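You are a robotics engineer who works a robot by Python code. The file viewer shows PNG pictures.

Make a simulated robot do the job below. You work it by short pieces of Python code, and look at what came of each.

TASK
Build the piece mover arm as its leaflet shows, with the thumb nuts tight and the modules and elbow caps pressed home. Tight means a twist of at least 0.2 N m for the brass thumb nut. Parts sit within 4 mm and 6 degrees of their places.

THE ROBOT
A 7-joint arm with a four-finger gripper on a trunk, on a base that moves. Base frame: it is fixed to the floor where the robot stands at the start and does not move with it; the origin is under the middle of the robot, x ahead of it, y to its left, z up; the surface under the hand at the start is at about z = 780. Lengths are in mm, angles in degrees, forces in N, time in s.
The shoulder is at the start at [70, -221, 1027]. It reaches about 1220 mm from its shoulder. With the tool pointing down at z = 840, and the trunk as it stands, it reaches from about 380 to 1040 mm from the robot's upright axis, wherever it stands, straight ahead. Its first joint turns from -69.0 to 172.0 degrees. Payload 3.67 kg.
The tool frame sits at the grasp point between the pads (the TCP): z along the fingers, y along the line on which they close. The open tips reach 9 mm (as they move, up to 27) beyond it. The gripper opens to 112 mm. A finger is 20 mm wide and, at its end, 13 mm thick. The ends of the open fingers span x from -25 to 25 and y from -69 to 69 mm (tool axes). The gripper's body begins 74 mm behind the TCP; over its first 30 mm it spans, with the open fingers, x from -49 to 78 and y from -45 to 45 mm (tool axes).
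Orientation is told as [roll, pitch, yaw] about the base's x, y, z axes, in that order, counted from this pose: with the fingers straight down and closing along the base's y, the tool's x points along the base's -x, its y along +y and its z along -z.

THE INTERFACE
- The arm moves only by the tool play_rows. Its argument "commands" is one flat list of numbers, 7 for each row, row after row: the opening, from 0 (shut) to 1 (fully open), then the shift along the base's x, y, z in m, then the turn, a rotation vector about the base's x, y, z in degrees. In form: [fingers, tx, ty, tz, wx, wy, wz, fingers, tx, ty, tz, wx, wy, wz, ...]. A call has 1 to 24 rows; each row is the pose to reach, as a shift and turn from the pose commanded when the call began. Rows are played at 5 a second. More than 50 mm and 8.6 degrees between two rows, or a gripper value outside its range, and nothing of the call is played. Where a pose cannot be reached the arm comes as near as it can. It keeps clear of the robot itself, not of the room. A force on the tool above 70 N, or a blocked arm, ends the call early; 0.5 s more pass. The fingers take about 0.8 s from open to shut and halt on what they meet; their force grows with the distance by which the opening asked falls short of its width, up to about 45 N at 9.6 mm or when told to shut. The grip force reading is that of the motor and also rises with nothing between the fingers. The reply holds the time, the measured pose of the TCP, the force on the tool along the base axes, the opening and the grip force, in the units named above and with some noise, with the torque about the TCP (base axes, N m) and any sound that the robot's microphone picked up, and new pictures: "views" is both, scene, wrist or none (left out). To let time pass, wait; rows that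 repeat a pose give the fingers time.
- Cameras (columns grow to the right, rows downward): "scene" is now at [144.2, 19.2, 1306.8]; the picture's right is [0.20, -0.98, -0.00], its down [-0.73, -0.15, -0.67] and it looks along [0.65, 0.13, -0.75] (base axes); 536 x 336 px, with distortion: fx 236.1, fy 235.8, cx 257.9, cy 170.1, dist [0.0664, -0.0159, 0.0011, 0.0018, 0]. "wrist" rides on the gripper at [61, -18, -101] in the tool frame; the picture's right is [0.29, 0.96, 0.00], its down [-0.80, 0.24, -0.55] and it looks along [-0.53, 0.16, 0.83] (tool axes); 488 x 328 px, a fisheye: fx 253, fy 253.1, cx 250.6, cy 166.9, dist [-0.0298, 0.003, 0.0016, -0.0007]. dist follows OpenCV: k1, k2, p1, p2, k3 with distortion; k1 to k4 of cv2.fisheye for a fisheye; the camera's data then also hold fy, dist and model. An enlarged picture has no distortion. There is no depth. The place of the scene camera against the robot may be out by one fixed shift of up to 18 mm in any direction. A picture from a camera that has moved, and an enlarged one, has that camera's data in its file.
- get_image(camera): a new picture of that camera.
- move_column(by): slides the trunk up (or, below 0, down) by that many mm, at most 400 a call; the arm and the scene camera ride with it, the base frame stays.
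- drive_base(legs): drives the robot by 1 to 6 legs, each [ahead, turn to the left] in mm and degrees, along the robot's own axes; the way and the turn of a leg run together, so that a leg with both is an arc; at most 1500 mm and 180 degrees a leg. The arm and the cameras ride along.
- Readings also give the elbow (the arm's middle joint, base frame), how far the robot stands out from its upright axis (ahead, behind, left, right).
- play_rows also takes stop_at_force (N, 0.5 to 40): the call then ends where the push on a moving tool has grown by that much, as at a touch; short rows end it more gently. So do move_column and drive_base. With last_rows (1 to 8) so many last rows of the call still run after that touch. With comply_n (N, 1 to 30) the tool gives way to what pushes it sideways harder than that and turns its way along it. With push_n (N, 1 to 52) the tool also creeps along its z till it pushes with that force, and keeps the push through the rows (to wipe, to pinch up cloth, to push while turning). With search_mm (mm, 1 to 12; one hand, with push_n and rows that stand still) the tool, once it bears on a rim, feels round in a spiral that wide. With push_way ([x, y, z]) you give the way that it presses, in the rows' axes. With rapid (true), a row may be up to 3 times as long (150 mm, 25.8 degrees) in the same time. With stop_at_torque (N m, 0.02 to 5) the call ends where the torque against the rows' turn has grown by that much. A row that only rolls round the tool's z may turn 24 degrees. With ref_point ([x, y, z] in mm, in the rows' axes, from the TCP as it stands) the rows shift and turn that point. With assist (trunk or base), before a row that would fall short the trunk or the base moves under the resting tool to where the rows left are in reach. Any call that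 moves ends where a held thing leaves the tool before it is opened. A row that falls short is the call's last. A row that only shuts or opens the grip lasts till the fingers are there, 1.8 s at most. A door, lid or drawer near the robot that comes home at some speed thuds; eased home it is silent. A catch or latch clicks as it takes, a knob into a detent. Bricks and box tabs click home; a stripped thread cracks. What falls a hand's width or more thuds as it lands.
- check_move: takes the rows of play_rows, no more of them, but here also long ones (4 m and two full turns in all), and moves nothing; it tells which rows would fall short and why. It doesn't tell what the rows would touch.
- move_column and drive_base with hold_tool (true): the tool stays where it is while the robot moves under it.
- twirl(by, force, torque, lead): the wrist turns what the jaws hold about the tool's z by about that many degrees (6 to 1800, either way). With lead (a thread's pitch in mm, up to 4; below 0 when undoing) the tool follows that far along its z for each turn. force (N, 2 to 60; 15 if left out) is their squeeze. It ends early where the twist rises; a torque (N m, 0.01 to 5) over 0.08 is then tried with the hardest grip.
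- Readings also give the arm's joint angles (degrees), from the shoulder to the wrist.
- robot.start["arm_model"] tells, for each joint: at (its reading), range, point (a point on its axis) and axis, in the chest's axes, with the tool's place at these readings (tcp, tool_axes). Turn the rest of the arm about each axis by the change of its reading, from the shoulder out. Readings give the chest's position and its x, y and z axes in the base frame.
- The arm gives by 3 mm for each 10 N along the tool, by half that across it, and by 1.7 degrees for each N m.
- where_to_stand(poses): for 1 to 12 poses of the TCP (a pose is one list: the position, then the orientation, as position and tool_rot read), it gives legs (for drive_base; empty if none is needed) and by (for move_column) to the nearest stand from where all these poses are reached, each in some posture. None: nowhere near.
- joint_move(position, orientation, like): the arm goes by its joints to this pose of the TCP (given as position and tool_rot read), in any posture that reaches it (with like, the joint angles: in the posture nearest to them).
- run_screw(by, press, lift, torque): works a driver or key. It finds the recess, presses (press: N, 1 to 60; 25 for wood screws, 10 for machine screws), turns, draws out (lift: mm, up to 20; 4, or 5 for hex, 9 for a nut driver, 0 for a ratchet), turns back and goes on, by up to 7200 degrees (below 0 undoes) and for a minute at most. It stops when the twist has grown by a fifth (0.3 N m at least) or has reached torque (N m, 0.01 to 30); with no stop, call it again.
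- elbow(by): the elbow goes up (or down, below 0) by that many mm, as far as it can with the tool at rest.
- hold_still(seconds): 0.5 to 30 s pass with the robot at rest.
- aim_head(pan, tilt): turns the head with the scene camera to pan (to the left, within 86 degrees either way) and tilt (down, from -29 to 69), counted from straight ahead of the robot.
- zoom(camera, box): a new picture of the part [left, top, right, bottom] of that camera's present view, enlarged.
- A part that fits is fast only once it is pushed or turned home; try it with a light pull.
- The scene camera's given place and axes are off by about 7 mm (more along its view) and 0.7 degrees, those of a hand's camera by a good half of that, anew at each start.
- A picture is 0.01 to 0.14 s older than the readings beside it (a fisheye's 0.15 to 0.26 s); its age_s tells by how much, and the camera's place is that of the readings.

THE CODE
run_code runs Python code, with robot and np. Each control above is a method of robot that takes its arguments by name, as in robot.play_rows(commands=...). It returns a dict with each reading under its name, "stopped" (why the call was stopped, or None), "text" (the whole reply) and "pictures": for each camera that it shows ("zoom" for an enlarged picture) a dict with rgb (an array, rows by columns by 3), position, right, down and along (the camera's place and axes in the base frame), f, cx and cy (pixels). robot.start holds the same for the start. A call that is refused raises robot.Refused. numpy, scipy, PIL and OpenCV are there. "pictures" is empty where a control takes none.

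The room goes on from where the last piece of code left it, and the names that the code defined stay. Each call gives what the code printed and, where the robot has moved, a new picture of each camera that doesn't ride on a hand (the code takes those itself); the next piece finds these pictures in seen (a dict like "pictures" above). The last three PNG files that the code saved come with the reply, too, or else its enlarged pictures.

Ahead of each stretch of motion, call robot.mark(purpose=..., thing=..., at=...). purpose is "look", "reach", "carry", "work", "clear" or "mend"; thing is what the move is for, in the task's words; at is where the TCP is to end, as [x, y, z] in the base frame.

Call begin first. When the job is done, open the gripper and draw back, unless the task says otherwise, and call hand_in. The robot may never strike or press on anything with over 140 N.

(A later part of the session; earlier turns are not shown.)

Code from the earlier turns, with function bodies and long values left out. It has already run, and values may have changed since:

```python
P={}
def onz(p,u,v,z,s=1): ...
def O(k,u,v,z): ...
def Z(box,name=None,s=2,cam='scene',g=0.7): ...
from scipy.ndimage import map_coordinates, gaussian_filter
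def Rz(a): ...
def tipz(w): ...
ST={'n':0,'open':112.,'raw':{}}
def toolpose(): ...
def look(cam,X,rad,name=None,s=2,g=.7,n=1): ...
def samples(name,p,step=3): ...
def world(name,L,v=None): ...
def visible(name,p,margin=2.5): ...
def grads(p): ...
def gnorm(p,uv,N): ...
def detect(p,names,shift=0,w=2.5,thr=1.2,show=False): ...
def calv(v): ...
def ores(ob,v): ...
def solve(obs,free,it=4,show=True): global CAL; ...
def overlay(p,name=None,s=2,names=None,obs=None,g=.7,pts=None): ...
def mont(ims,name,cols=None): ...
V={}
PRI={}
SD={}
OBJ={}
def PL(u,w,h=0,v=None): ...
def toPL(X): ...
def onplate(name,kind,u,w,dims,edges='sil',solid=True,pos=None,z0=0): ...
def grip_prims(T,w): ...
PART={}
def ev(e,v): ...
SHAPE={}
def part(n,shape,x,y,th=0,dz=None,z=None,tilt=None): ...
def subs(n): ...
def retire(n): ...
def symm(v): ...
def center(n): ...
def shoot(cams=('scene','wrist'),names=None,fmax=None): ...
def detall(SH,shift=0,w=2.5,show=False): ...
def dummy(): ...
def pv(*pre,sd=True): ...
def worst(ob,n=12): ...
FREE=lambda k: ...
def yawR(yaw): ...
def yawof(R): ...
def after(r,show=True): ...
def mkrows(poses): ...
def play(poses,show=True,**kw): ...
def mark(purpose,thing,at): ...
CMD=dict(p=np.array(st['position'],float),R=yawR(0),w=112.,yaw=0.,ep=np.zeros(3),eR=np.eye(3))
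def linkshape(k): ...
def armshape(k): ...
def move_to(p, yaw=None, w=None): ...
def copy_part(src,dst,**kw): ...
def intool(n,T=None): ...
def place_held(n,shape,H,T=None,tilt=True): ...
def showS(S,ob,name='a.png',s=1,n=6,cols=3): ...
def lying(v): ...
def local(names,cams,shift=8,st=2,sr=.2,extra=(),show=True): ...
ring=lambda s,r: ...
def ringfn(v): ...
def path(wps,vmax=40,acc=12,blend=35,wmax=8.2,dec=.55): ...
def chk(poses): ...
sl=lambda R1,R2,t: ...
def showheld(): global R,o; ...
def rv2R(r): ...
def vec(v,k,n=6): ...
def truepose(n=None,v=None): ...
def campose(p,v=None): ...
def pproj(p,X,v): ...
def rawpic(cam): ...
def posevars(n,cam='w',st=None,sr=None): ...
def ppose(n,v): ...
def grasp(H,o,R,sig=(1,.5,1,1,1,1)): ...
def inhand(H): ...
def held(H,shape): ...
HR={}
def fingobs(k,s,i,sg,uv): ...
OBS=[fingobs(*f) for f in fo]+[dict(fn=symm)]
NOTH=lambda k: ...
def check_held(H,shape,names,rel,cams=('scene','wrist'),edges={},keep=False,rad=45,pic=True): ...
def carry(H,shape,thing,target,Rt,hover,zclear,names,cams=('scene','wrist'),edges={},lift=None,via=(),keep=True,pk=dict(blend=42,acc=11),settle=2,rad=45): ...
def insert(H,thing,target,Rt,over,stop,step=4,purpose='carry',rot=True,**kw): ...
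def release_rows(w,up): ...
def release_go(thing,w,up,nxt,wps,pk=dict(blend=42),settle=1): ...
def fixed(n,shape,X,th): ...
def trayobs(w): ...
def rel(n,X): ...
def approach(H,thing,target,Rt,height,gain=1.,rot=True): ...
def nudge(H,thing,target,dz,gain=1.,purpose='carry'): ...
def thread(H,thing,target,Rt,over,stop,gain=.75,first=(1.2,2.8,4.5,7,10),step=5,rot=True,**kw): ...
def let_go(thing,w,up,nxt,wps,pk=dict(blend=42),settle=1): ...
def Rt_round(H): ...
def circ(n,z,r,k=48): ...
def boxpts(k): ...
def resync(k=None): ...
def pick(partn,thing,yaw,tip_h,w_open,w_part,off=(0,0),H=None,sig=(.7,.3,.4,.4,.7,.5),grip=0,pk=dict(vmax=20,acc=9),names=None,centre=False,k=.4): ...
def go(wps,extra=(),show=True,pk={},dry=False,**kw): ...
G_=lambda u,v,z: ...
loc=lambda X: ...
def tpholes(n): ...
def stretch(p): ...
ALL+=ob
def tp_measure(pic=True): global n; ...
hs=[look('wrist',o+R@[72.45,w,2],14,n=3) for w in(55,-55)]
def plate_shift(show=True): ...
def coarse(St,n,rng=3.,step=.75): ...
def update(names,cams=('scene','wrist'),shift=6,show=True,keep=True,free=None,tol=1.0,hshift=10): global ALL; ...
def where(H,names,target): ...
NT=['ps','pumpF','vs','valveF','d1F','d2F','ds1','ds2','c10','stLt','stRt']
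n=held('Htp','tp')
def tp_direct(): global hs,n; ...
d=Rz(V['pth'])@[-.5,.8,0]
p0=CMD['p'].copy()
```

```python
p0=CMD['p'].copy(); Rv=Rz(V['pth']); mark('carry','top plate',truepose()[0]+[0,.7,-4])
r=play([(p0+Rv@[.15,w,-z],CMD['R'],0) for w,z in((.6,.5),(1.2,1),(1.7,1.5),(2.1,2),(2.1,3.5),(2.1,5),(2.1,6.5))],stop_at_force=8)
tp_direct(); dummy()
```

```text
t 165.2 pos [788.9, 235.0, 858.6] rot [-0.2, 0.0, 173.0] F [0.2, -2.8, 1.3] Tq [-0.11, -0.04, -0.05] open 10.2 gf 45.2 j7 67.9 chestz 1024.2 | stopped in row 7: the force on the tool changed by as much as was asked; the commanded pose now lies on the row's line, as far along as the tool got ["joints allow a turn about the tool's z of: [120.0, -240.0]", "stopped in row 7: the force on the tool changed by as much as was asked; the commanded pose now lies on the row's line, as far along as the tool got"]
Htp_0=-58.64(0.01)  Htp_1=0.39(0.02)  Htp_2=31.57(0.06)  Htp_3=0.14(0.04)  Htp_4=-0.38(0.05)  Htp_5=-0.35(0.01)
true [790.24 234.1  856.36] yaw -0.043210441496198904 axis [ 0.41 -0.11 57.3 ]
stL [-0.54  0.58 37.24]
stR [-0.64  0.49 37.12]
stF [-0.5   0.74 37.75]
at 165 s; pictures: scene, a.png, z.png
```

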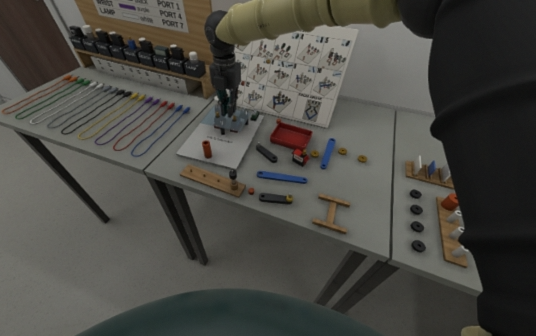

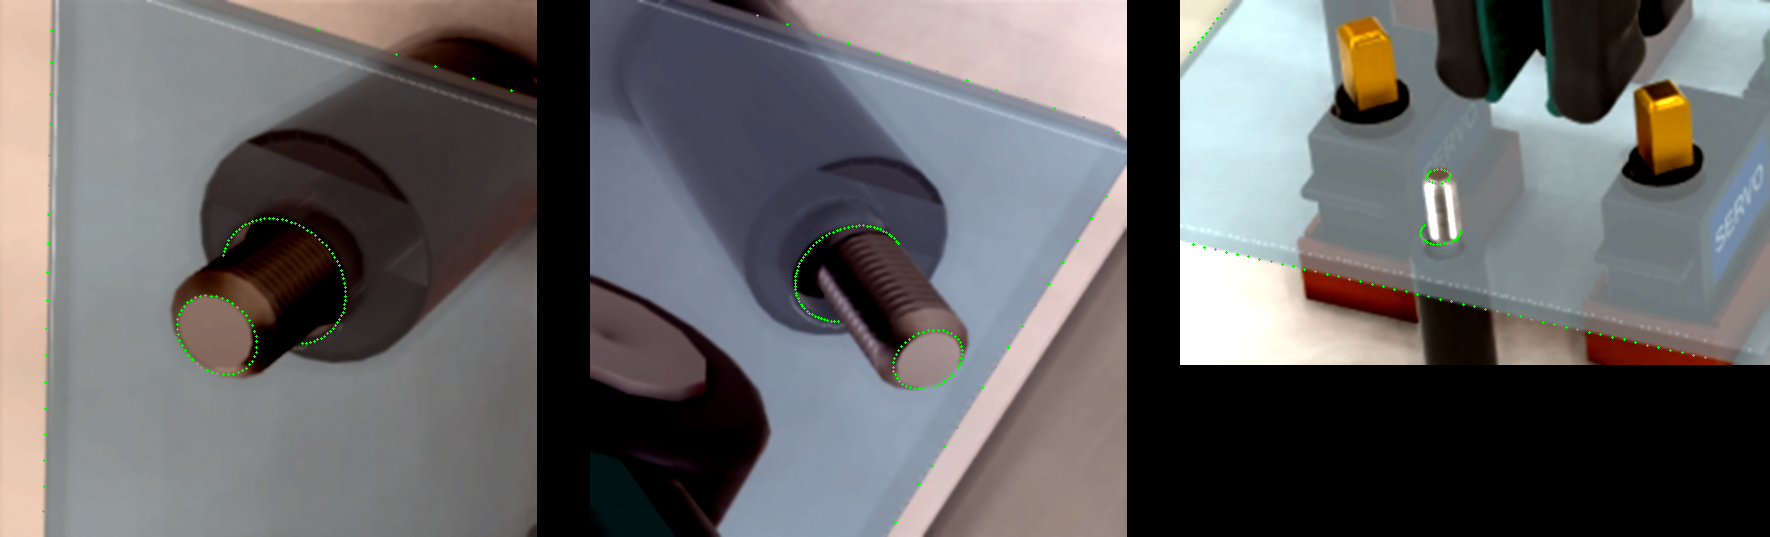

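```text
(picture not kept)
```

```python
o,R=ppose(n,V); part('tpF','tp',o[0],o[1],V['pth'],z=V['zp']+V['sp.H']); PRI['tpF.z']=(V['tpF.z'],.5)
for k in('hL','hR','hF'): OBJ['tpF:'+k]['edges']=''
resync(); CMD['yaw']=-187; p0=CMD['p'].copy(); o,R=ppose('n10',V); tgt=o+[0,0,11+22+26.7]; yN=-100
r=let_go('top plate',19,0,'thumb nut',[(p0+[0,0,48],-183,20),(np.r_[tgt[:2],895],yN-3,32),(tgt,yN,32)],pk=dict(blend=[26,24]))
NR=['n10','n20','n30','l20','l10','aP0','c10','post','ssR','ds2','d2F','spF','stem1']
S,ob=update(NR); pv('n10','nut')
b=look('wrist',o+[0,0,6],40,n=2); a=look('scene',ppose('n30',V)[0]+[0,0,5],14,n=3)
mont([overlay(b,None,1.3),overlay(a,None,1.7,[])],'a.png')
```

```text
t 169.7 pos [694.6, -65.4, 837.5] rot [-0.6, 0.2, -99.9] F [0.8, 0.7, 0.2] Tq [-0.02, 0.01, 0.02] open 32.0 gf 0.0 j7 -13.2 chestz 1024.3 | None ["joints allow a turn about the tool's z of: [220.0, -160.0]"]
wrist e (0.78, 184) ['n10:b', 'n20:b', 'n30:b'] true [695.4  -66.07 837.85] cmd [695.42 -66.27 837.85]
[('0.98', 'n10:b', 'wrist', 72, 99), ('0.76', 'n20:b', 'wrist', 72, 20), ('0.76', 'n10:b', 'scene', 72, 22)]
nut.D=24.78(0.04)  nut.H=11.12(0.04)  nut.d=6.15(0.03)  n10.x=695.16(0.28)  n10.y=-66.12(0.29)
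at 170 s; pictures: scene, a.png
```

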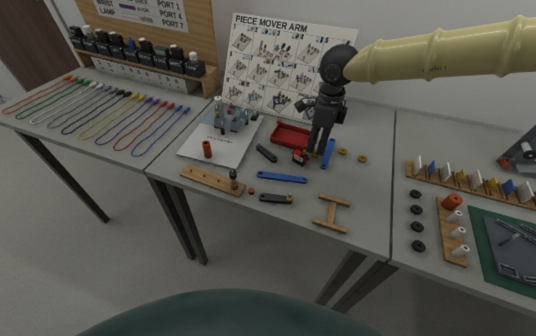

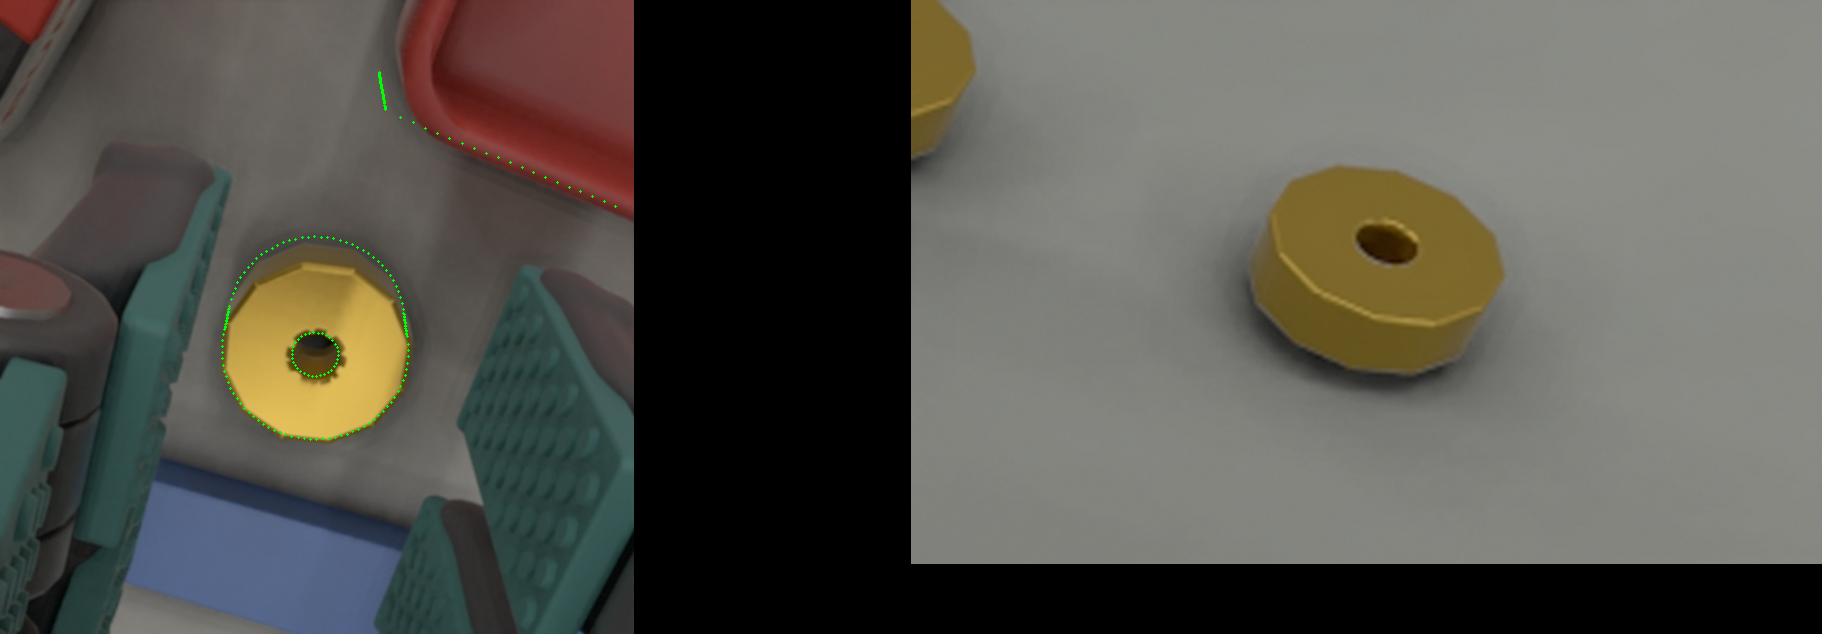

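```python
V['nut.b']=3.; V['nut.Db']=14.
SHAPE['nut']=[('b','cyl',(0,0,'nut.b'),('nut.D',lambda v:v['nut.H']-v['nut.b']),'sil'),('h','cyl',(0,0,0),('nut.d','nut.H'),'top',False)]
for k in('n10','n20','n30'): part(k,'nut',V[k+'.x'],V[k+'.y'])
# re-detect the nuts in the stored pictures with the better shape
old={(id(o_['p']),o_['name']):o_['p'] for o_ in ALL if o_['name'][:3] in('n10','n20','n30') and o_['name'].endswith(':b')}
ALL=[o_ for o_ in ALL if not(o_['name'][:3] in('n10','n20','n30') and o_['name'].endswith(':b'))]
for w in(4,3):
    nb=sum([detect(p,[k],0,w) for (i,k),p in old.items()],[]); solve(OBS+ALL+nb,FREE,3)
ALL+=nb; pv('nut','n10','n20','n30')
r=pick('n10','thumb nut',yN,4,31,23,H='Hn1',sig=(.3,.3,.5,.7,.7,.01),names=['n20','n30','l20','l10','aP0','c10','tray0'],centre=True,pk=dict(vmax=16,acc=8))
NT=['ps','pumpF','vs','valveF','d1F','d2F','ds1','ds2','c10','stLt','stRt','stFt','post','aP0','l10','l20','plate']
if abs(r['opening']-23)<2:
    s=PL(V['stR.u'],V['stR.v'],54); Rt=yawR(yN)@inhand('Hn1')[1]
    n=carry('Hn1','nut','thumb nut',s,Rt,4.5,908,NT,pk=dict(blend=[34,22],acc=11),settle=1,keep=False,rad=40); print(CMD['p'],ST['ew'])
```

```text
fit: mean |e| 0.30 px over 27286
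fit: mean |e| 0.29 px over 27273
nut.D=24.74(0.04)  nut.H=11.02(0.07)  nut.d=6.17(0.03)  n10.x=695.18(0.28)  n10.y=-66.19(0.29)  n20.x=725.02(0.34)  n20.y=-150.85(0.36)  n30.x=702.96(0.37)  n30.y=-207.90(0.40)  nut.b=2.89(0.07)
open 22.9 gf 44.3 F [-0.8, -0.3, 1.7] None
in hand [-0.96  1.1  32.69] true-cmd [-0.83  1.2   2.04]
t 173.7 pos [728.1, 10.4, 911.5] rot [-0.3, 0.0, -99.8] F [0.1, 0.0, -0.5] Tq [0.07, 0.02, 0.0] open 0.0 gf 35.9 j7 -14.4 chestz 1025.0 | stopped in row 9: the held thing left the tool; the commanded pose is now the measured one ["joints allow a turn about the tool's z of: [220.0, -160.0]", 'stopped in row 9: the held thing left the tool; the commanded pose is now the measured one']
stopped in row 9: the held thing left the tool; the commanded pose is now the measured one
[727.27  11.51 909.37] (0.24, 103)
at 174 s; pictures: scene, 2142_zoom.png, 2143_zoom.png, 2144_zoom.png
```

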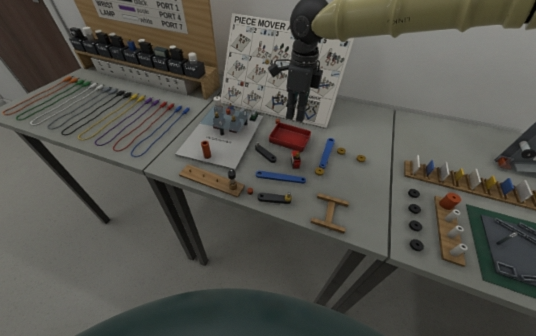

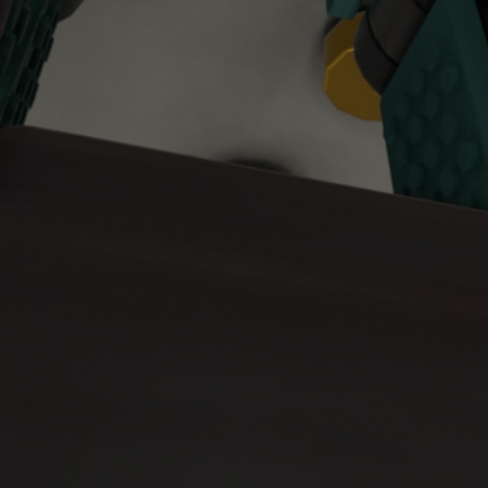

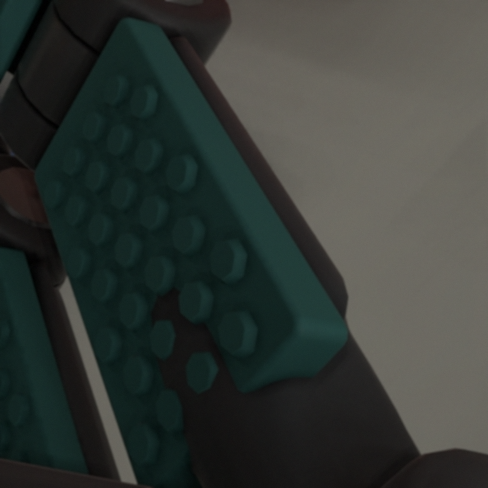

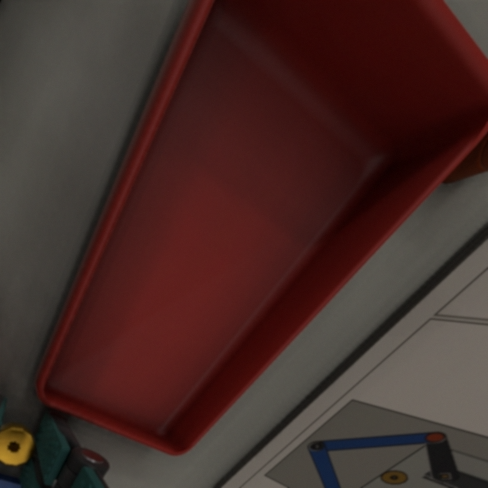

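```python
mark('mend','thumb nut',CMD['p'])
r=after(robot.hold_still(seconds=1.0))
for k in list(PART):
    if PART[k].get('held'): retire(k)
a=look('scene',[660,-50,790],75,n=2); overlay(a,'a.png',2.2)
q=Z([120,20,380,280],None,cam='wrist')|{'T':toolpose(),'open':0,'pose':ST['n']}; overlay(q,'b.png',1.7)
```

```text
t 174.7 pos [725.8, 11.8, 910.4] rot [-0.3, -0.1, -99.8] F [0.7, -0.1, 0.2] Tq [0.0, 0.0, 0.02] open 0.0 gf 35.9 j7 -14.4 chestz 1025.4 | None ['mean force: [0.07, 0.35, -0.23]']
at 175 s; pictures: scene, a.png, b.png
```

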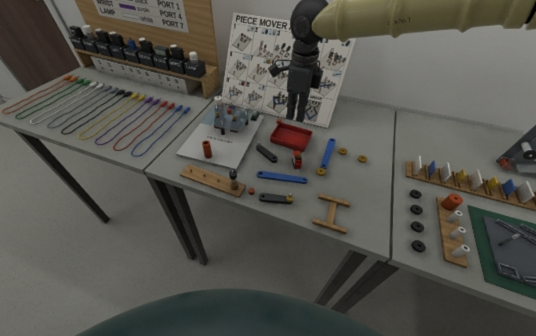

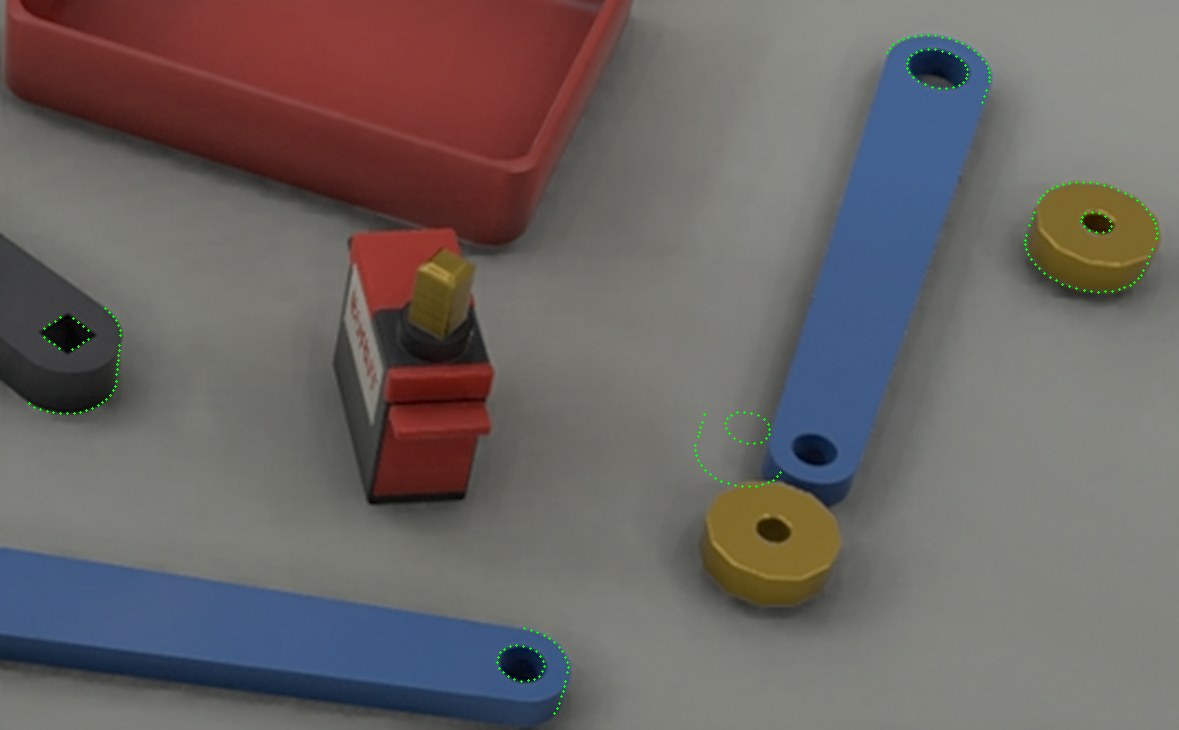

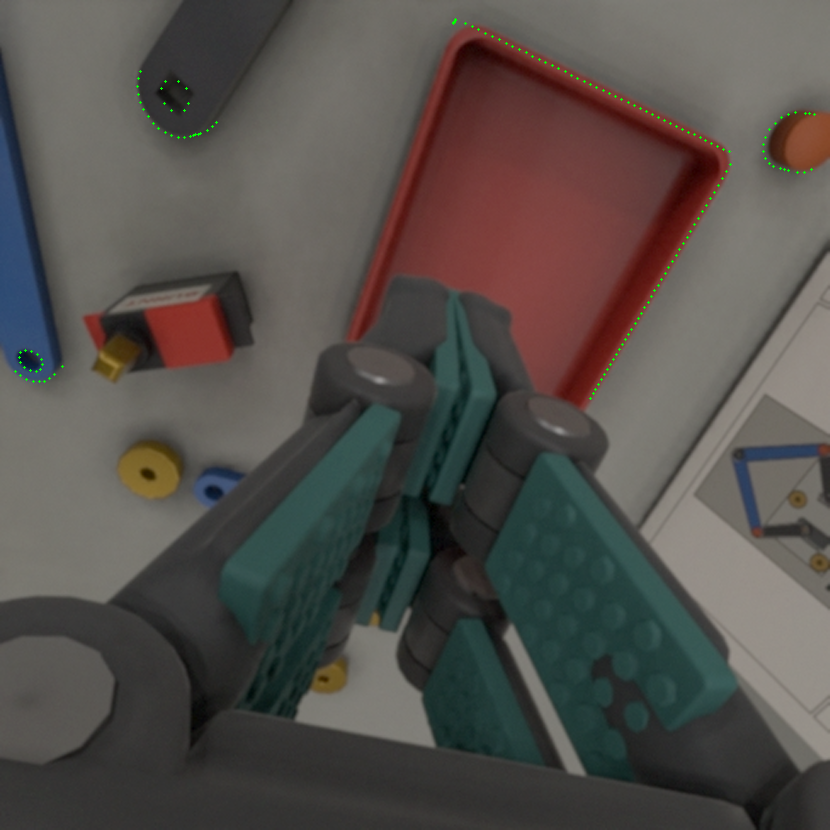

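```python
zt=V['zt']; retire('burnt0')
c=[O('r3',*q,zt) for q in [(1249,110),(1439,218),(1497,165)]]; cen=(c[0]+c[2])/2; th=np.degrees(np.arctan2(*(c[1]-c[0])[1::-1])); print(cen,th)
part('bs0','sv',cen[0],cen[1],th)
for w in(4,3,2):
    ob=sum([detect(P[k],['bs0:b'],0,w) for k in('r3','r1')],[]); solve(ob,['bs0.x','bs0.y','bs0.th'],4,show=False)
retire('bs0')
c=[onz(a,*q,zt,2.2) for q in [(334,366),(370,502),(466,498)]]; cen=(c[0]+c[2])/2; th=np.degrees(np.arctan2(*(c[1]-c[0])[1::-1])); print(cen,th)
part('bs1','sv',cen[0],cen[1],th)
c=onz(a,774,530,zt+11,2.2); part('n11','nut',c[0],c[1])
c1=onz(a,938,68,zt+V['link.H'],2.2); c2=onz(a,814,450,zt+V['link.H'],2.2); print(np.linalg.norm(c1-c2)); retire('l20'); part('l21','k2',*((c1+c2)/2)[:2],np.degrees(np.arctan2(*(c1-c2)[1::-1])))
ALL=[o_ for o_ in ALL if not(o_['name'] in('l20:e2','l20:h2'))]
NR=['bs1','n11','l21','n20','n30','l10','aP0','c10','post','ssR','ds2','d2F','stem1','aY0']
S,ob=update(NR); pv('bs','n11','l21','k1','k2','link')
b=look('wrist',[630,-55,790],70,n=2); a=look('scene',[635,-55,790],50,n=2)
mont([overlay(b,None,1.3),overlay(a,None,1.5)],'a.png')
```

```text
[655.54 -21.64 778.15] -118.87555410399051
[645.38 -13.69 778.15] -163.45405256194033
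125.22498259313072
wrist e (0.41, 416) ['bs1:b', 'n11:b', 'l10:e1', 'c10:b', 'aY0:e1'] true [726.63  11.55 909.75] cmd [727.27  11.51 909.37]
[('0.71', 'n11:h', 'wrist', 75, 15), ('0.55', 'n11:b', 'wrist', 75, 53), ('0.55', 'bs1:t', 'wrist', 75, 32)]
link.L=122.38(0.60)  link.W=21.83(0.09)  link.H=7.76(0.03)  link.d1=13.03(0.03)  link.d2=8.64(0.10)  k1.L=124.84(0.14)  k2.L=124.97(0.21)  link.W1=22.53(0.04)  link.W2=17.54(0.16)  bs0.x=655.95(0.07)  bs0.y=-21.71(0.06)  bs0.th=-119.94(0.36)  bs1.x=645.40(0.26)  bs1.y=-13.01(0.26)  bs1.th=-164.40(0.14)  n11.x=623.46(0.29)  n11.y=-85.76(0.31)  l21.x=710.74(0.31)  l21.y=-106.64(0.32)  l21.th=-11.74(0.07)
at 175 s; pictures: a.png
```

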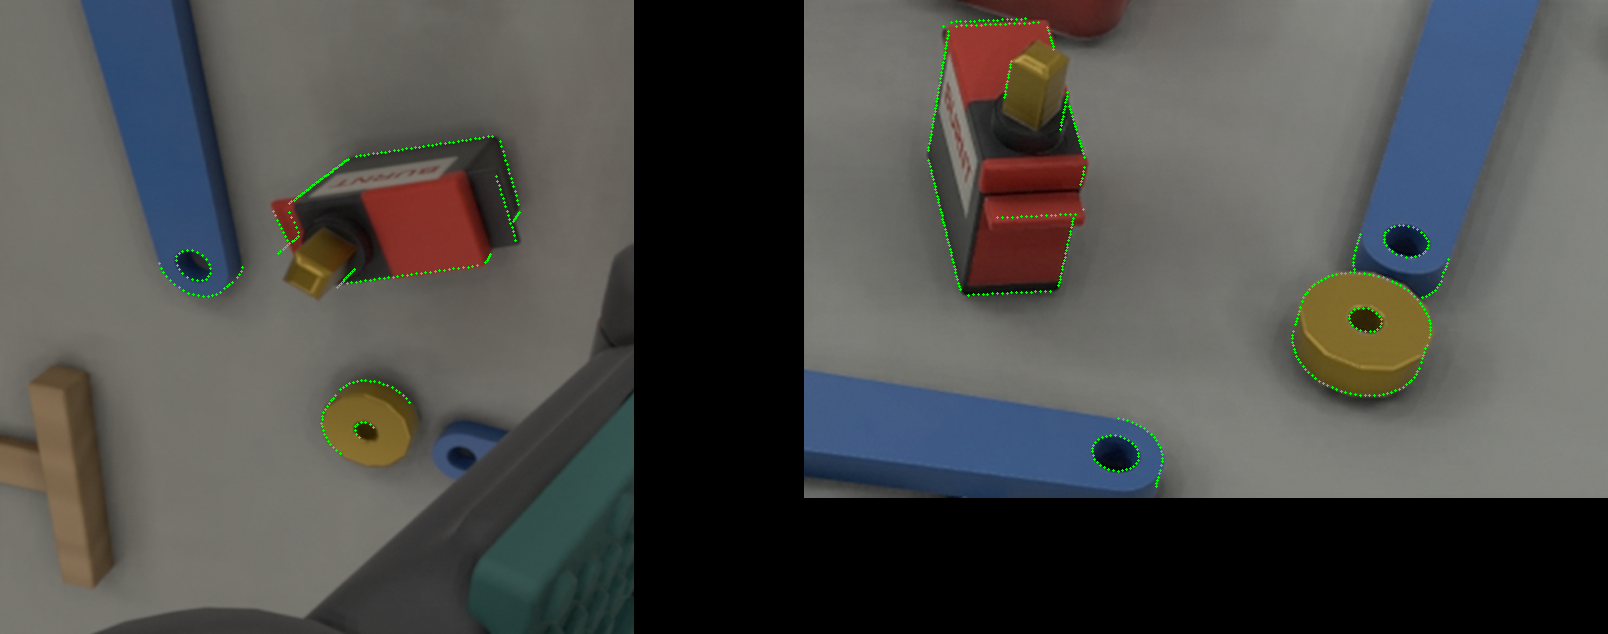

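```python
resync(); CMD['yaw']=-99.8; o,R=ppose('bs1',V); yb=V['bs1.th']; G=o+[0,0,21+26.5]
mark('mend','burnt servo',G)
r=go([(G+[4,1,62],yb+1,32),(G,yb,32)],extra=[14],pk=dict(blend=28,acc=10))
if abs(r['opening']-20)<2.5:
    o0,R0b=ppose('bs0',V); G2=CMD['p']+(o0-o); y2=V['bs0.th']; p0=CMD['p'].copy()
    mark('mend','burnt servo',G2)
    r=go([(p0+[0,0,5],yb+4,14),(G2+[0,0,5],y2-2,14),(G2+[0,0,0],y2,14)],pk=dict(blend=4,acc=9))
retire('bs1'); 
for k in OBJ:
    if k.startswith('bs0:'): OBJ[k]['live']=True
a=look('scene',[655,-22,795],40); overlay(a,'a.png',1.3)
```

```text
t 178.6 pos [646.8, -14.4, 827.0] rot [0.1, -0.1, -164.5] F [0.9, -0.2, 0.9] Tq [0.03, 0.03, 0.03] open 20.0 gf 24.7 j7 56.4 chestz 1025.4 | None ["joints allow a turn about the tool's z of: [150.0, -230.0]"]
t 181.3 pos [655.0, -21.2, 826.9] rot [-0.1, -0.1, -120.0] F [-1.1, -0.5, 3.0] Tq [0.02, 0.08, 0.02] open 20.0 gf 24.1 j7 12.7 chestz 1025.5 | None ["joints allow a turn about the tool's z of: [200.0, -190.0]"]
at 181 s; pictures: scene, a.png
```

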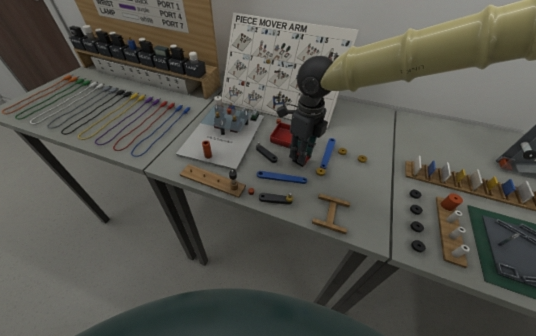

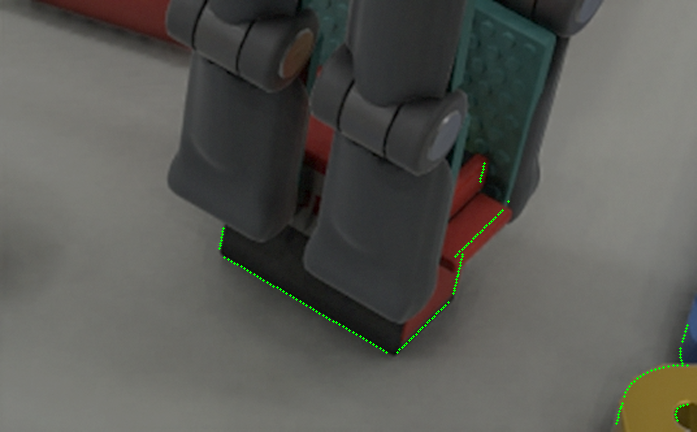

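```python
p0=CMD['p'].copy(); o,R=ppose('n11',V); tgt=o+[0,0,11+12+26.7]; yN=-195
mark('clear','burnt servo',p0+[0,0,50]); r=play([(p0,CMD['R'],31)],show=False)
mark('mend','thumb nut',tgt)
r=go([(p0+[0,0,58],-122,31),(np.r_[tgt[:2],872],yN+6,32),(tgt,yN,32)],pk=dict(blend=[20,20]),extra=[None])
NR=['bs0','n11','l21','n20','n30','l10','aP0','c10','post','ssR','ds2','d2F','stem1','aY0','c20']
copy_part('bs0','bs2'); NR[0]='bs2'
S,ob=update(NR); pv('bs','n11')
b=look('wrist',o+[0,0,6],45,n=2); a=look('scene',[640,-50,795],50)
mont([overlay(b,None,1.2),overlay(a,None,1.3)],'a.png')
```

```text
t 185.8 pos [624.2, -86.2, 828.3] rot [0.1, -0.3, 165.0] F [-0.1, -0.1, 0.4] Tq [-0.01, 0.01, 0.0] open 31.1 gf 0.1 j7 82.8 chestz 1025.3 | None ["joints allow a turn about the tool's z of: [130.0, -260.0]"]
wrist e (0.55, 408) ['bs2:b', 'n11:b', 'n30:b', 'l10:e1', 'aP0:e1', 'stem1:h'] true [623.01 -86.11 827.3 ] cmd [623.46 -85.76 827.89]
[('0.99', 'bs2:s', 'scene', 79, 9), ('0.94', 'n11:h', 'wrist', 79, 35), ('0.87', 'n11:b', 'wrist', 79, 90)]
bs0.x=655.95(0.07)  bs0.y=-21.71(0.06)  bs0.th=-119.94(0.36)  bs1.x=645.41(0.25)  bs1.y=-12.91(0.24)  bs1.th=-164.30(0.14)  n11.x=623.58(0.28)  n11.y=-85.74(0.29)  bs2.x=655.27(0.24)  bs2.y=-21.36(0.25)  bs2.th=-120.07(0.15)
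at 186 s; pictures: scene, a.png
```

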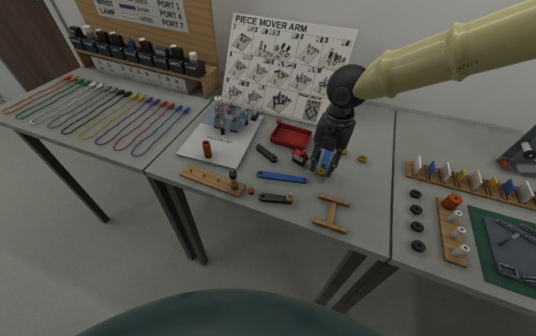

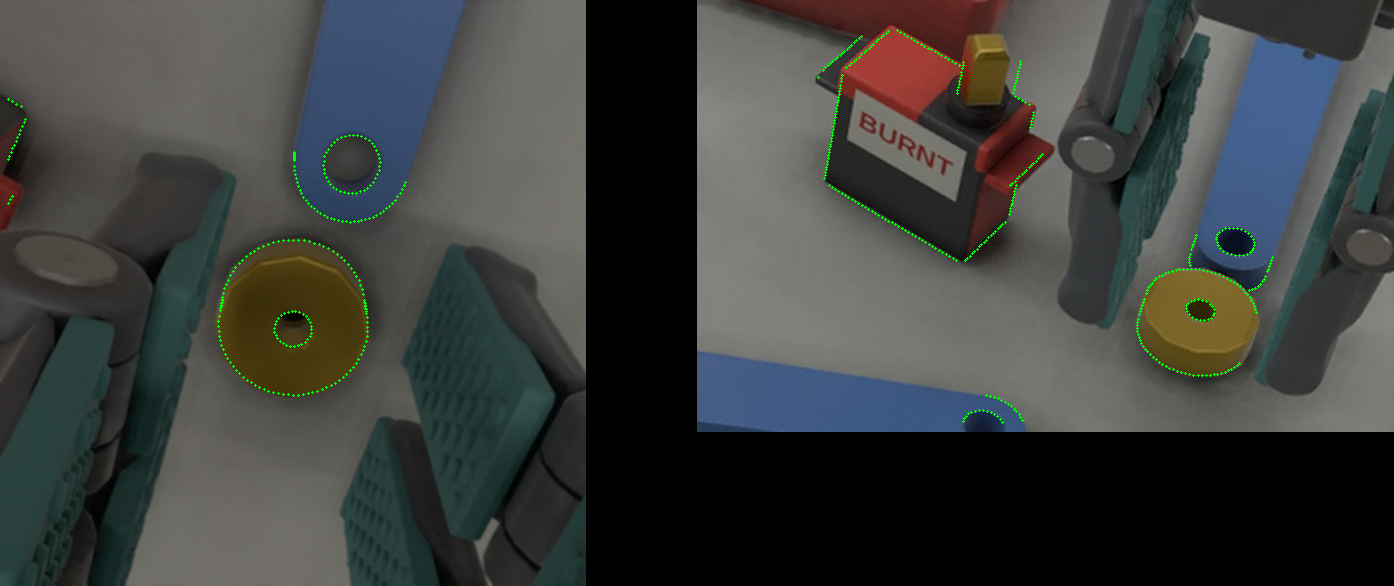

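```python
def carry(H,shape,thing,target,Rt,hover,zclear,names,cams=('scene','wrist'),edges={},lift=None,via=(),keep=False,pk=dict(blend=[34,22],acc=10),settle=1,rad=45):
    Ho,Hr=inhand(H); Rd=Rt@Hr.T; Gd=target-Rd@Ho; p0=CMD['p'].copy(); R0_=CMD['R']
    mark('carry',thing,Gd)
    wps=[(np.r_[p0[:2],lift or zclear],sl(R0_,Rd,.04),None)]+list(via)+[(np.r_[Gd[:2],zclear],sl(R0_,Rd,.99),None),(Gd+[0,0,hover],Rd,None)]
    r=go(wps,extra=[None]*settle,pk=pk)
    if r['stopped']: dummy(); return None
    n=check_held(H,shape,names,target,cams,edges,keep,rad); print('true-cmd (plate axes)',Rz(V['pth']).T@(truepose()[0]-CMD['p']),ST['ew']); return n
def thread(H,thing,target,Rt,over,stop,gain=.75,first=(1.2,2.8,4.5,7,10),step=5,rot=True,purpose='carry',**kw):
    resync(); Ho,Hr=inhand(H); Rd=Rt@Hr.T if rot else CMD['R']; Gd=target-Rd@Ho; p0=CMD['p'].copy(); R0_=CMD['R']; D=p0[2]-Gd[2]+over
    mark(purpose,thing,Gd); zs=[z for z in first if z<D-1]; zs+=list(np.arange(zs[-1]+step,D-1.5,step))+[D]
    rows=[(np.r_[p0[:2]+gain*(Gd-p0)[:2]*min(1,(i+1)/2),p0[2]-z],sl(R0_,Rd,min(1,(i+1)/2)),CMD['w']) for i,z in enumerate(zs)]
    return play(rows,stop_at_force=stop,**kw)
NN=['bs2','l21','n20','n30','l10','aP0','c10','stem1']
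r=pick('n11','thumb nut',yN,2.4,31,23,H='Hn1',sig=(.3,.3,.5,.7,.7,.01),names=NN,centre=True,grip=17.5,pk=dict(vmax=12,acc=7),k=.6)
mark('mend','thumb nut',CMD['p']+[0,0,7])
r=go([(CMD['p']+[0,0,7],None,None)],extra=[None]*10,pk=dict(vmax=6,acc=4))
n=check_held('Hn1','nut',NN,ppose('n11',V)[0],rad=32)
```

```text
open 23.2 gf 21.6 F [0.5, -0.4, -0.1] None
in hand [ 0.04  0.17 28.41] true-cmd [-0.13  0.14 -0.65]
t 190.1 pos [622.4, -86.0, 815.2] rot [-0.2, 0.2, 165.2] F [0.4, -0.8, 0.2] Tq [0.03, -0.01, 0.02] open 23.2 gf 20.2 j7 83.8 chestz 1025.3 | None ['mean force: [0.07, -0.06, -0.65]', "joints allow a turn about the tool's z of: [130.0, -260.0]"]
e 0.45 true [622.97 -85.66 813.98] part-target (plate axes) [-0.64 -0.13  7.49] axis [ 0.01 -0.    1.  ] yaw 6.65
Hn1_0=-0.12(0.05)  Hn1_1=0.22(0.07)  Hn1_2=28.24(0.06)  Hn1_3=-0.24(0.39)  Hn1_4=-0.60(0.28)  Hn1_5=0.00(0.01)
at 190 s; pictures: scene, a.png
```

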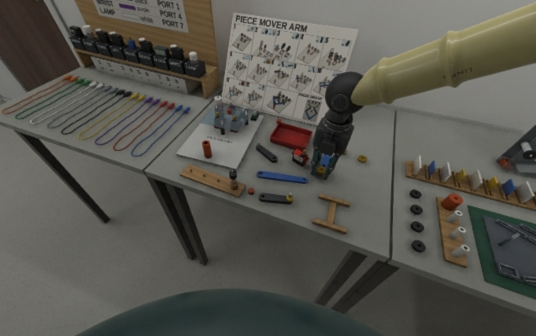

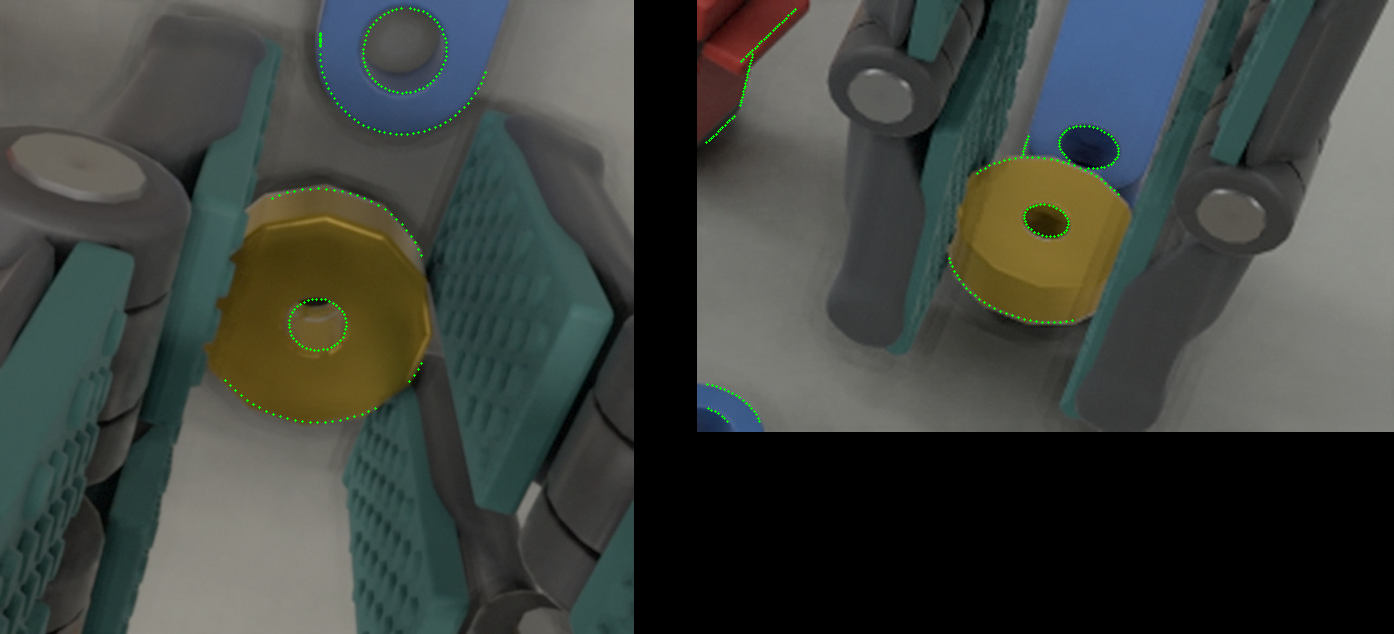

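```python
resync(.3); s=PL(V['stR.u'],V['stR.v'],54); Rt=yawR(-170)@inhand('Hn1')[1]; Rt=Rz(np.degrees(np.arctan2(Rt[1,0],Rt[0,0])))
CMD['yaw']=-195
n=carry('Hn1','nut','thumb nut',s,Rt,4,897,NT,pk=dict(blend=[34,20],acc=8,vmax=28),rad=35)
```

```text
t 194.6 pos [798.0, 180.2, 872.9] rot [-0.2, 0.7, -170.1] F [-0.7, 0.4, 0.7] Tq [-0.03, -0.02, 0.0] open 22.8 gf 19.0 j7 51.2 chestz 1025.3 | None ["joints allow a turn about the tool's z of: [140.0, -230.0]"]
e 0.39 true [799.14 178.62 873.15] part-target (plate axes) [0.82 1.55 3.92] axis [-0. -0.  1.] yaw 31.58
Hn1_0=-0.53(0.05)  Hn1_1=-0.07(0.07)  Hn1_2=28.03(0.06)  Hn1_3=-0.16(0.52)  Hn1_4=-0.61(0.37)  Hn1_5=0.00(0.01)
true-cmd (plate axes) [ 1.26  1.4  -0.28] (0.59, 858)
at 195 s; pictures: scene, a.png
```

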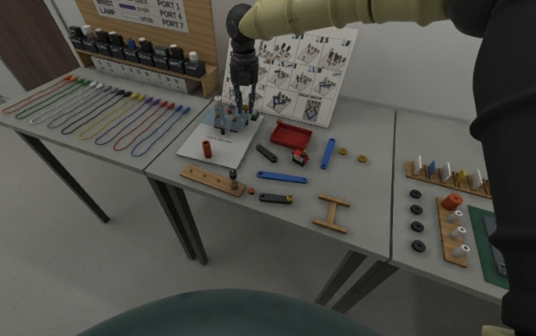

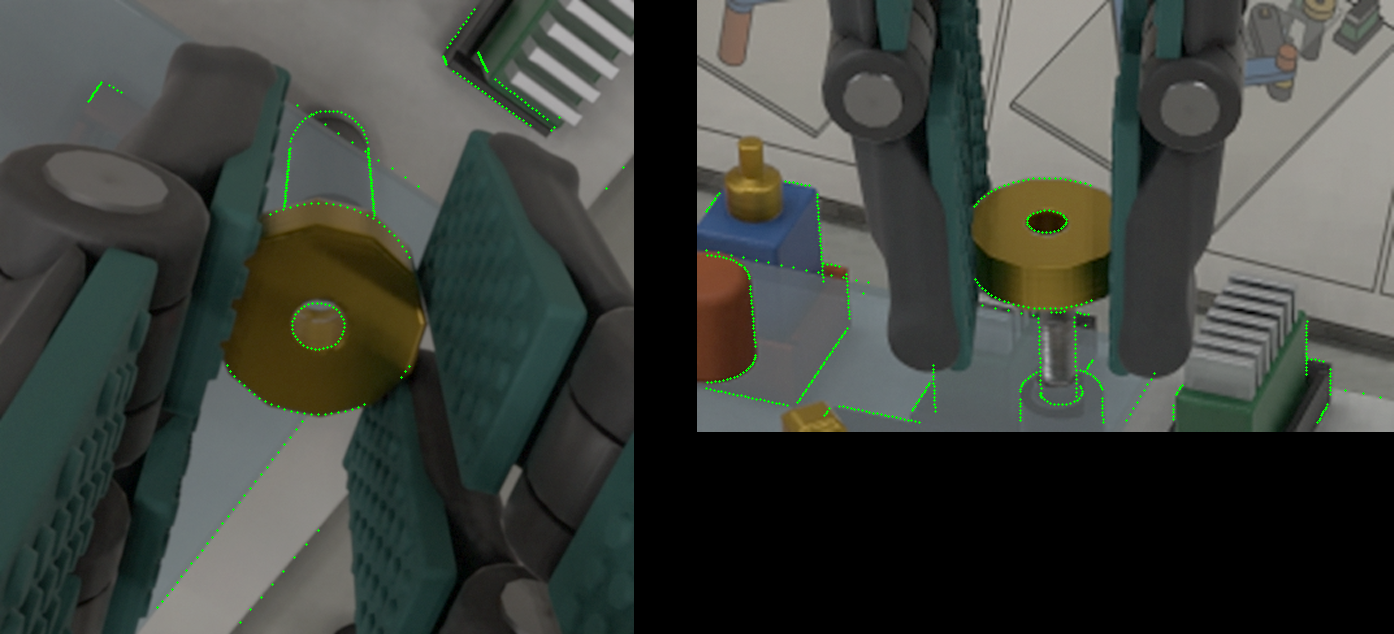

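```python
r=thread('Hn1','thumb nut',s,Rt,7,4,gain=.75,first=(.6,1.6,3,4.5,6),step=2)
n=check_held('Hn1','nut',NT,s,rad=35); print(ST['ew'])
```

```text
t 196.3 pos [797.8, 176.3, 863.2] rot [-0.3, 0.8, -170.2] F [1.0, 0.6, 0.1] Tq [0.06, -0.03, 0.03] open 22.8 gf 18.7 j7 51.6 chestz 1025.3 | None ["joints allow a turn about the tool's z of: [140.0, -230.0]"]
e 0.40 true [797.4  176.77 865.47] part-target (plate axes) [-1.13 -0.7  -4.46] axis [-0.01  0.    1.  ] yaw 31.57
Hn1_0=-1.02(0.05)  Hn1_1=0.01(0.07)  Hn1_2=28.72(0.06)  Hn1_3=-0.54(0.42)  Hn1_4=0.09(0.30)  Hn1_5=-0.00(0.01)
(0.63, 677)
at 196 s; pictures: scene, a.png
```

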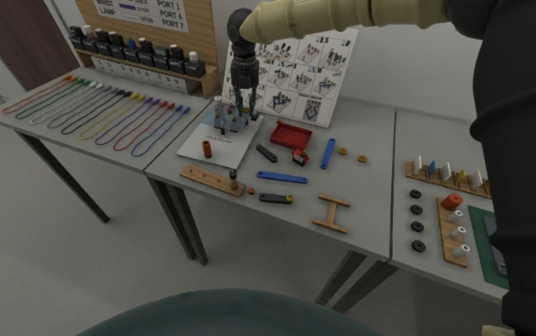

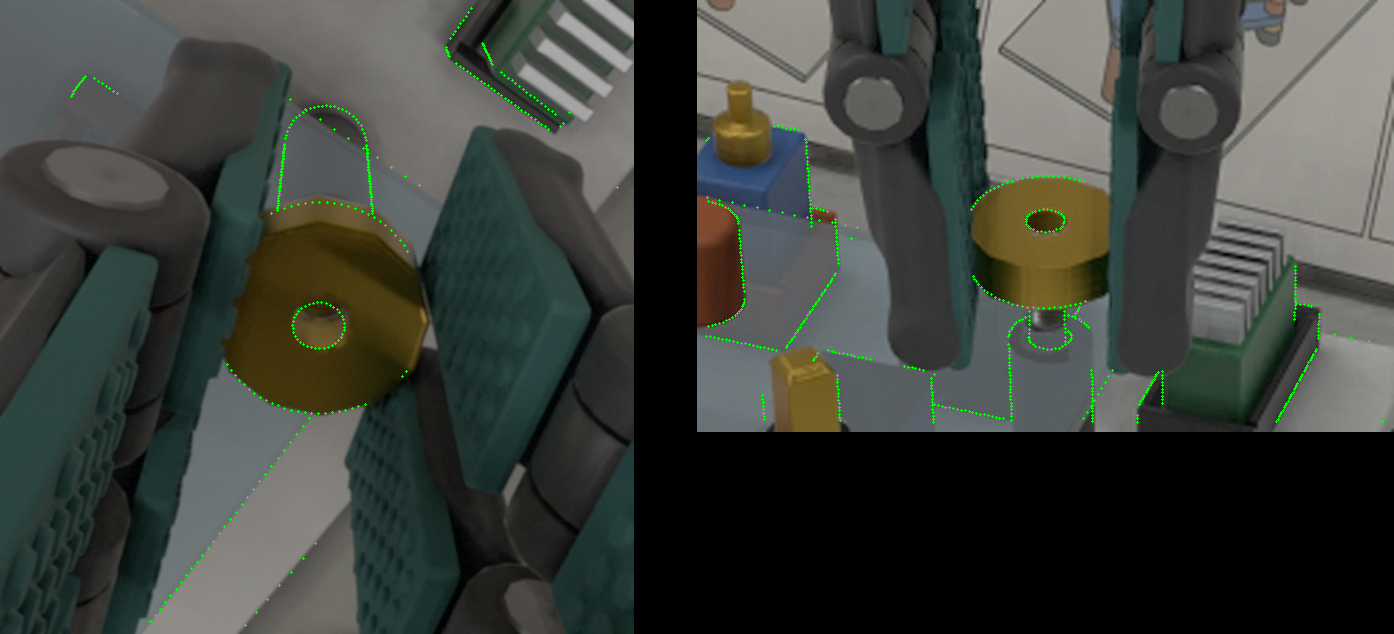

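```python
grasp('Hn1',np.array([-.4,0,28.2]),HR['Hn1'],(.3,.3,.3,.5,.5,.01))
p0=CMD['p'].copy(); mark('carry','thumb nut',truepose()[0]-[0,0,7]); dxy=Rz(V['pth'])@[.3,.3,0]
r=play([(p0+dxy-[0,0,z],CMD['R'],CMD['w']) for z in(1.5,3,4.5,6,7.5,9,10.5)],stop_at_force=4)
n=check_held('Hn1','nut',NT,s,rad=30); print(ST['ew'])
```

```text
t 197.5 pos [798.0, 177.2, 860.3] rot [-0.1, 0.7, -170.2] F [1.0, -2.1, 0.8] Tq [-0.01, 0.02, 0.02] open 22.8 gf 19.3 j7 51.6 chestz 1025.3 | stopped in row 3: the force on the tool changed by as much as was asked; the commanded pose now lies on the row's line, as far along as the tool got ["joints allow a turn about the tool's z of: [140.0, -230.0]", "stopped in row 3: the force on the tool changed by as much as was asked; the commanded pose now lies on the row's line, as far along as the tool got"]
e 0.40 true [797.76 176.99 859.61] part-target (plate axes) [-0.07 -0.25 -9.08] axis [ 0. -0.  1.] yaw 31.57
Hn1_0=-0.21(0.05)  Hn1_1=0.00(0.06)  Hn1_2=27.49(0.06)  Hn1_3=-0.03(0.42)  Hn1_4=-0.56(0.33)  Hn1_5=0.00(0.01)
(0.56, 627)
at 197 s; pictures: scene, a.png
```

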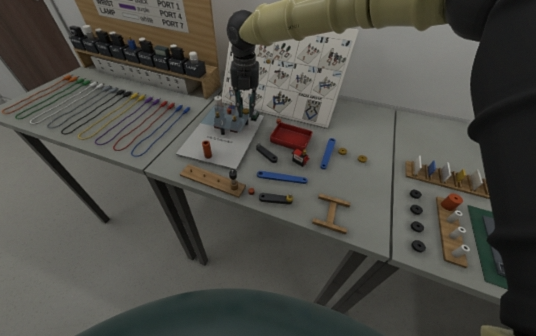

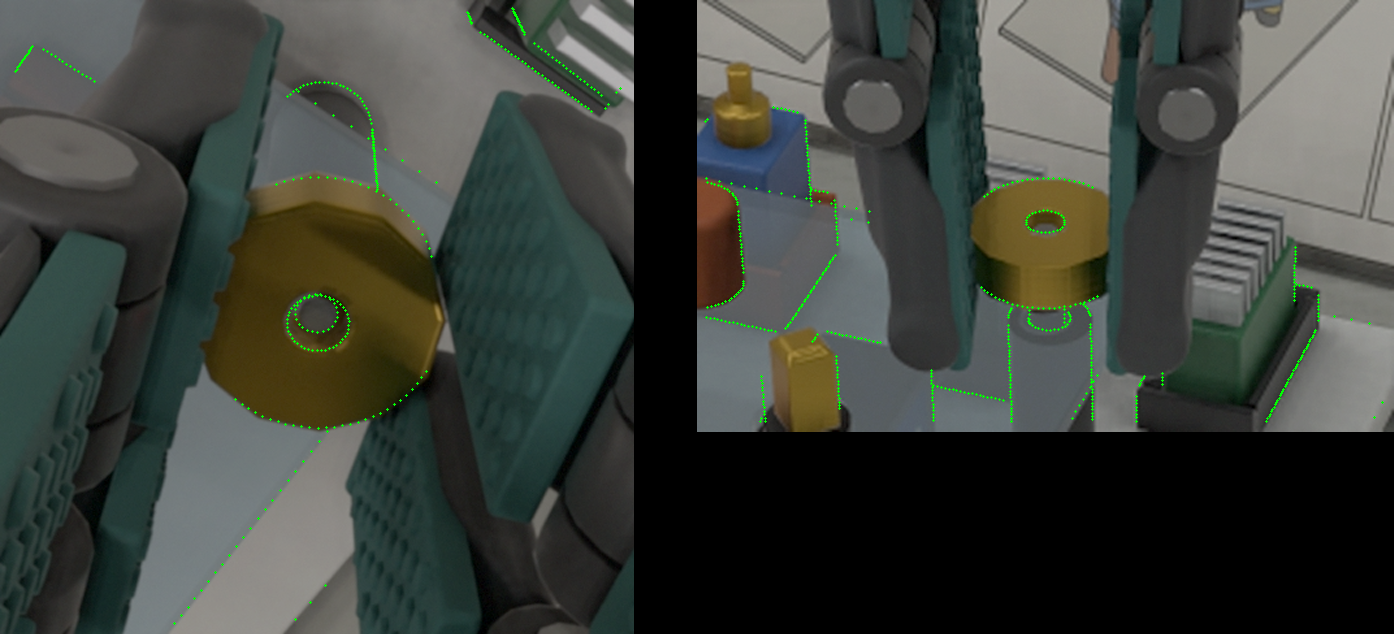

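```python
mark('work','thumb nut',truepose()[0])
r=robot.twirl(by=360,force=18,torque=0.3,lead=0.4); after(r)
def nut_state(stud,name,z0=44.,pic=True):
    for k in list(PART):
        if PART[k].get('held'): retire(k)
    if name in PART: retire(name)
    X=PL(V[stud+'.u'],V[stud+'.v'],z0); part(name,'nut',X[0],X[1],z=X[2]); PRI[name+'.x']=(X[0],.3); PRI[name+'.y']=(X[1],.3); PRI[name+'.z']=(X[2],3)
    m=ST['n']; here=lambda k:k.startswith('wp%d_'%m) or k.startswith('sp%d_'%m)
    S,ob0=update([k for k in NT if k not in(stud+'t',)],keep=False,show=False,free=here)
    Sn=shoot(('scene','wrist'),[name])
    for sh,w in((8,4),(0,3),(0,2)):
        ob=sum([detect(q,ks,sh,w) for q,ks in Sn],[])
        if ob: solve(ob0+ob,lambda k:here(k) or (k.startswith(name+'.') and not k.endswith('th')),4,show=False)
    o,R=truepose(); print('nut',toPL(ppose(name,V)[0])-[V[stud+'.u'],V[stud+'.v'],0],'sd z %.2f'%SD.get(name+'.z',9),'tips',toPL(o)-[V[stud+'.u'],V[stud+'.v'],tipz(23)],'yaw',yawof(R),ST['ew'])
    if pic: mont([overlay(q,None,1.1) for q in [look(c,X+[0,0,6],30) for c in('wrist','scene')] if q is not None],'a.png')
    else: dummy()
nut_state('stR','nR')
```

```text
t 221.4 pos [796.7, 178.4, 858.9] rot [0.2, 0.8, -170.0] F [0.1, -0.4, 0.2] Tq [0.01, 0.02, 0.0] open 34.0 gf 0.1 j7 53.7 chestz 1025.3 | None ['mean force: [0.13, -0.02, -0.06]', 'fingers rolled: 360.0', 'strokes: 4']
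nut [-0.   -0.07 43.95] sd z 0.06 tips [-0.34 -0.56 44.71] yaw -170.02989252008302 (0.52, 638)
at 221 s; pictures: scene, a.png
```

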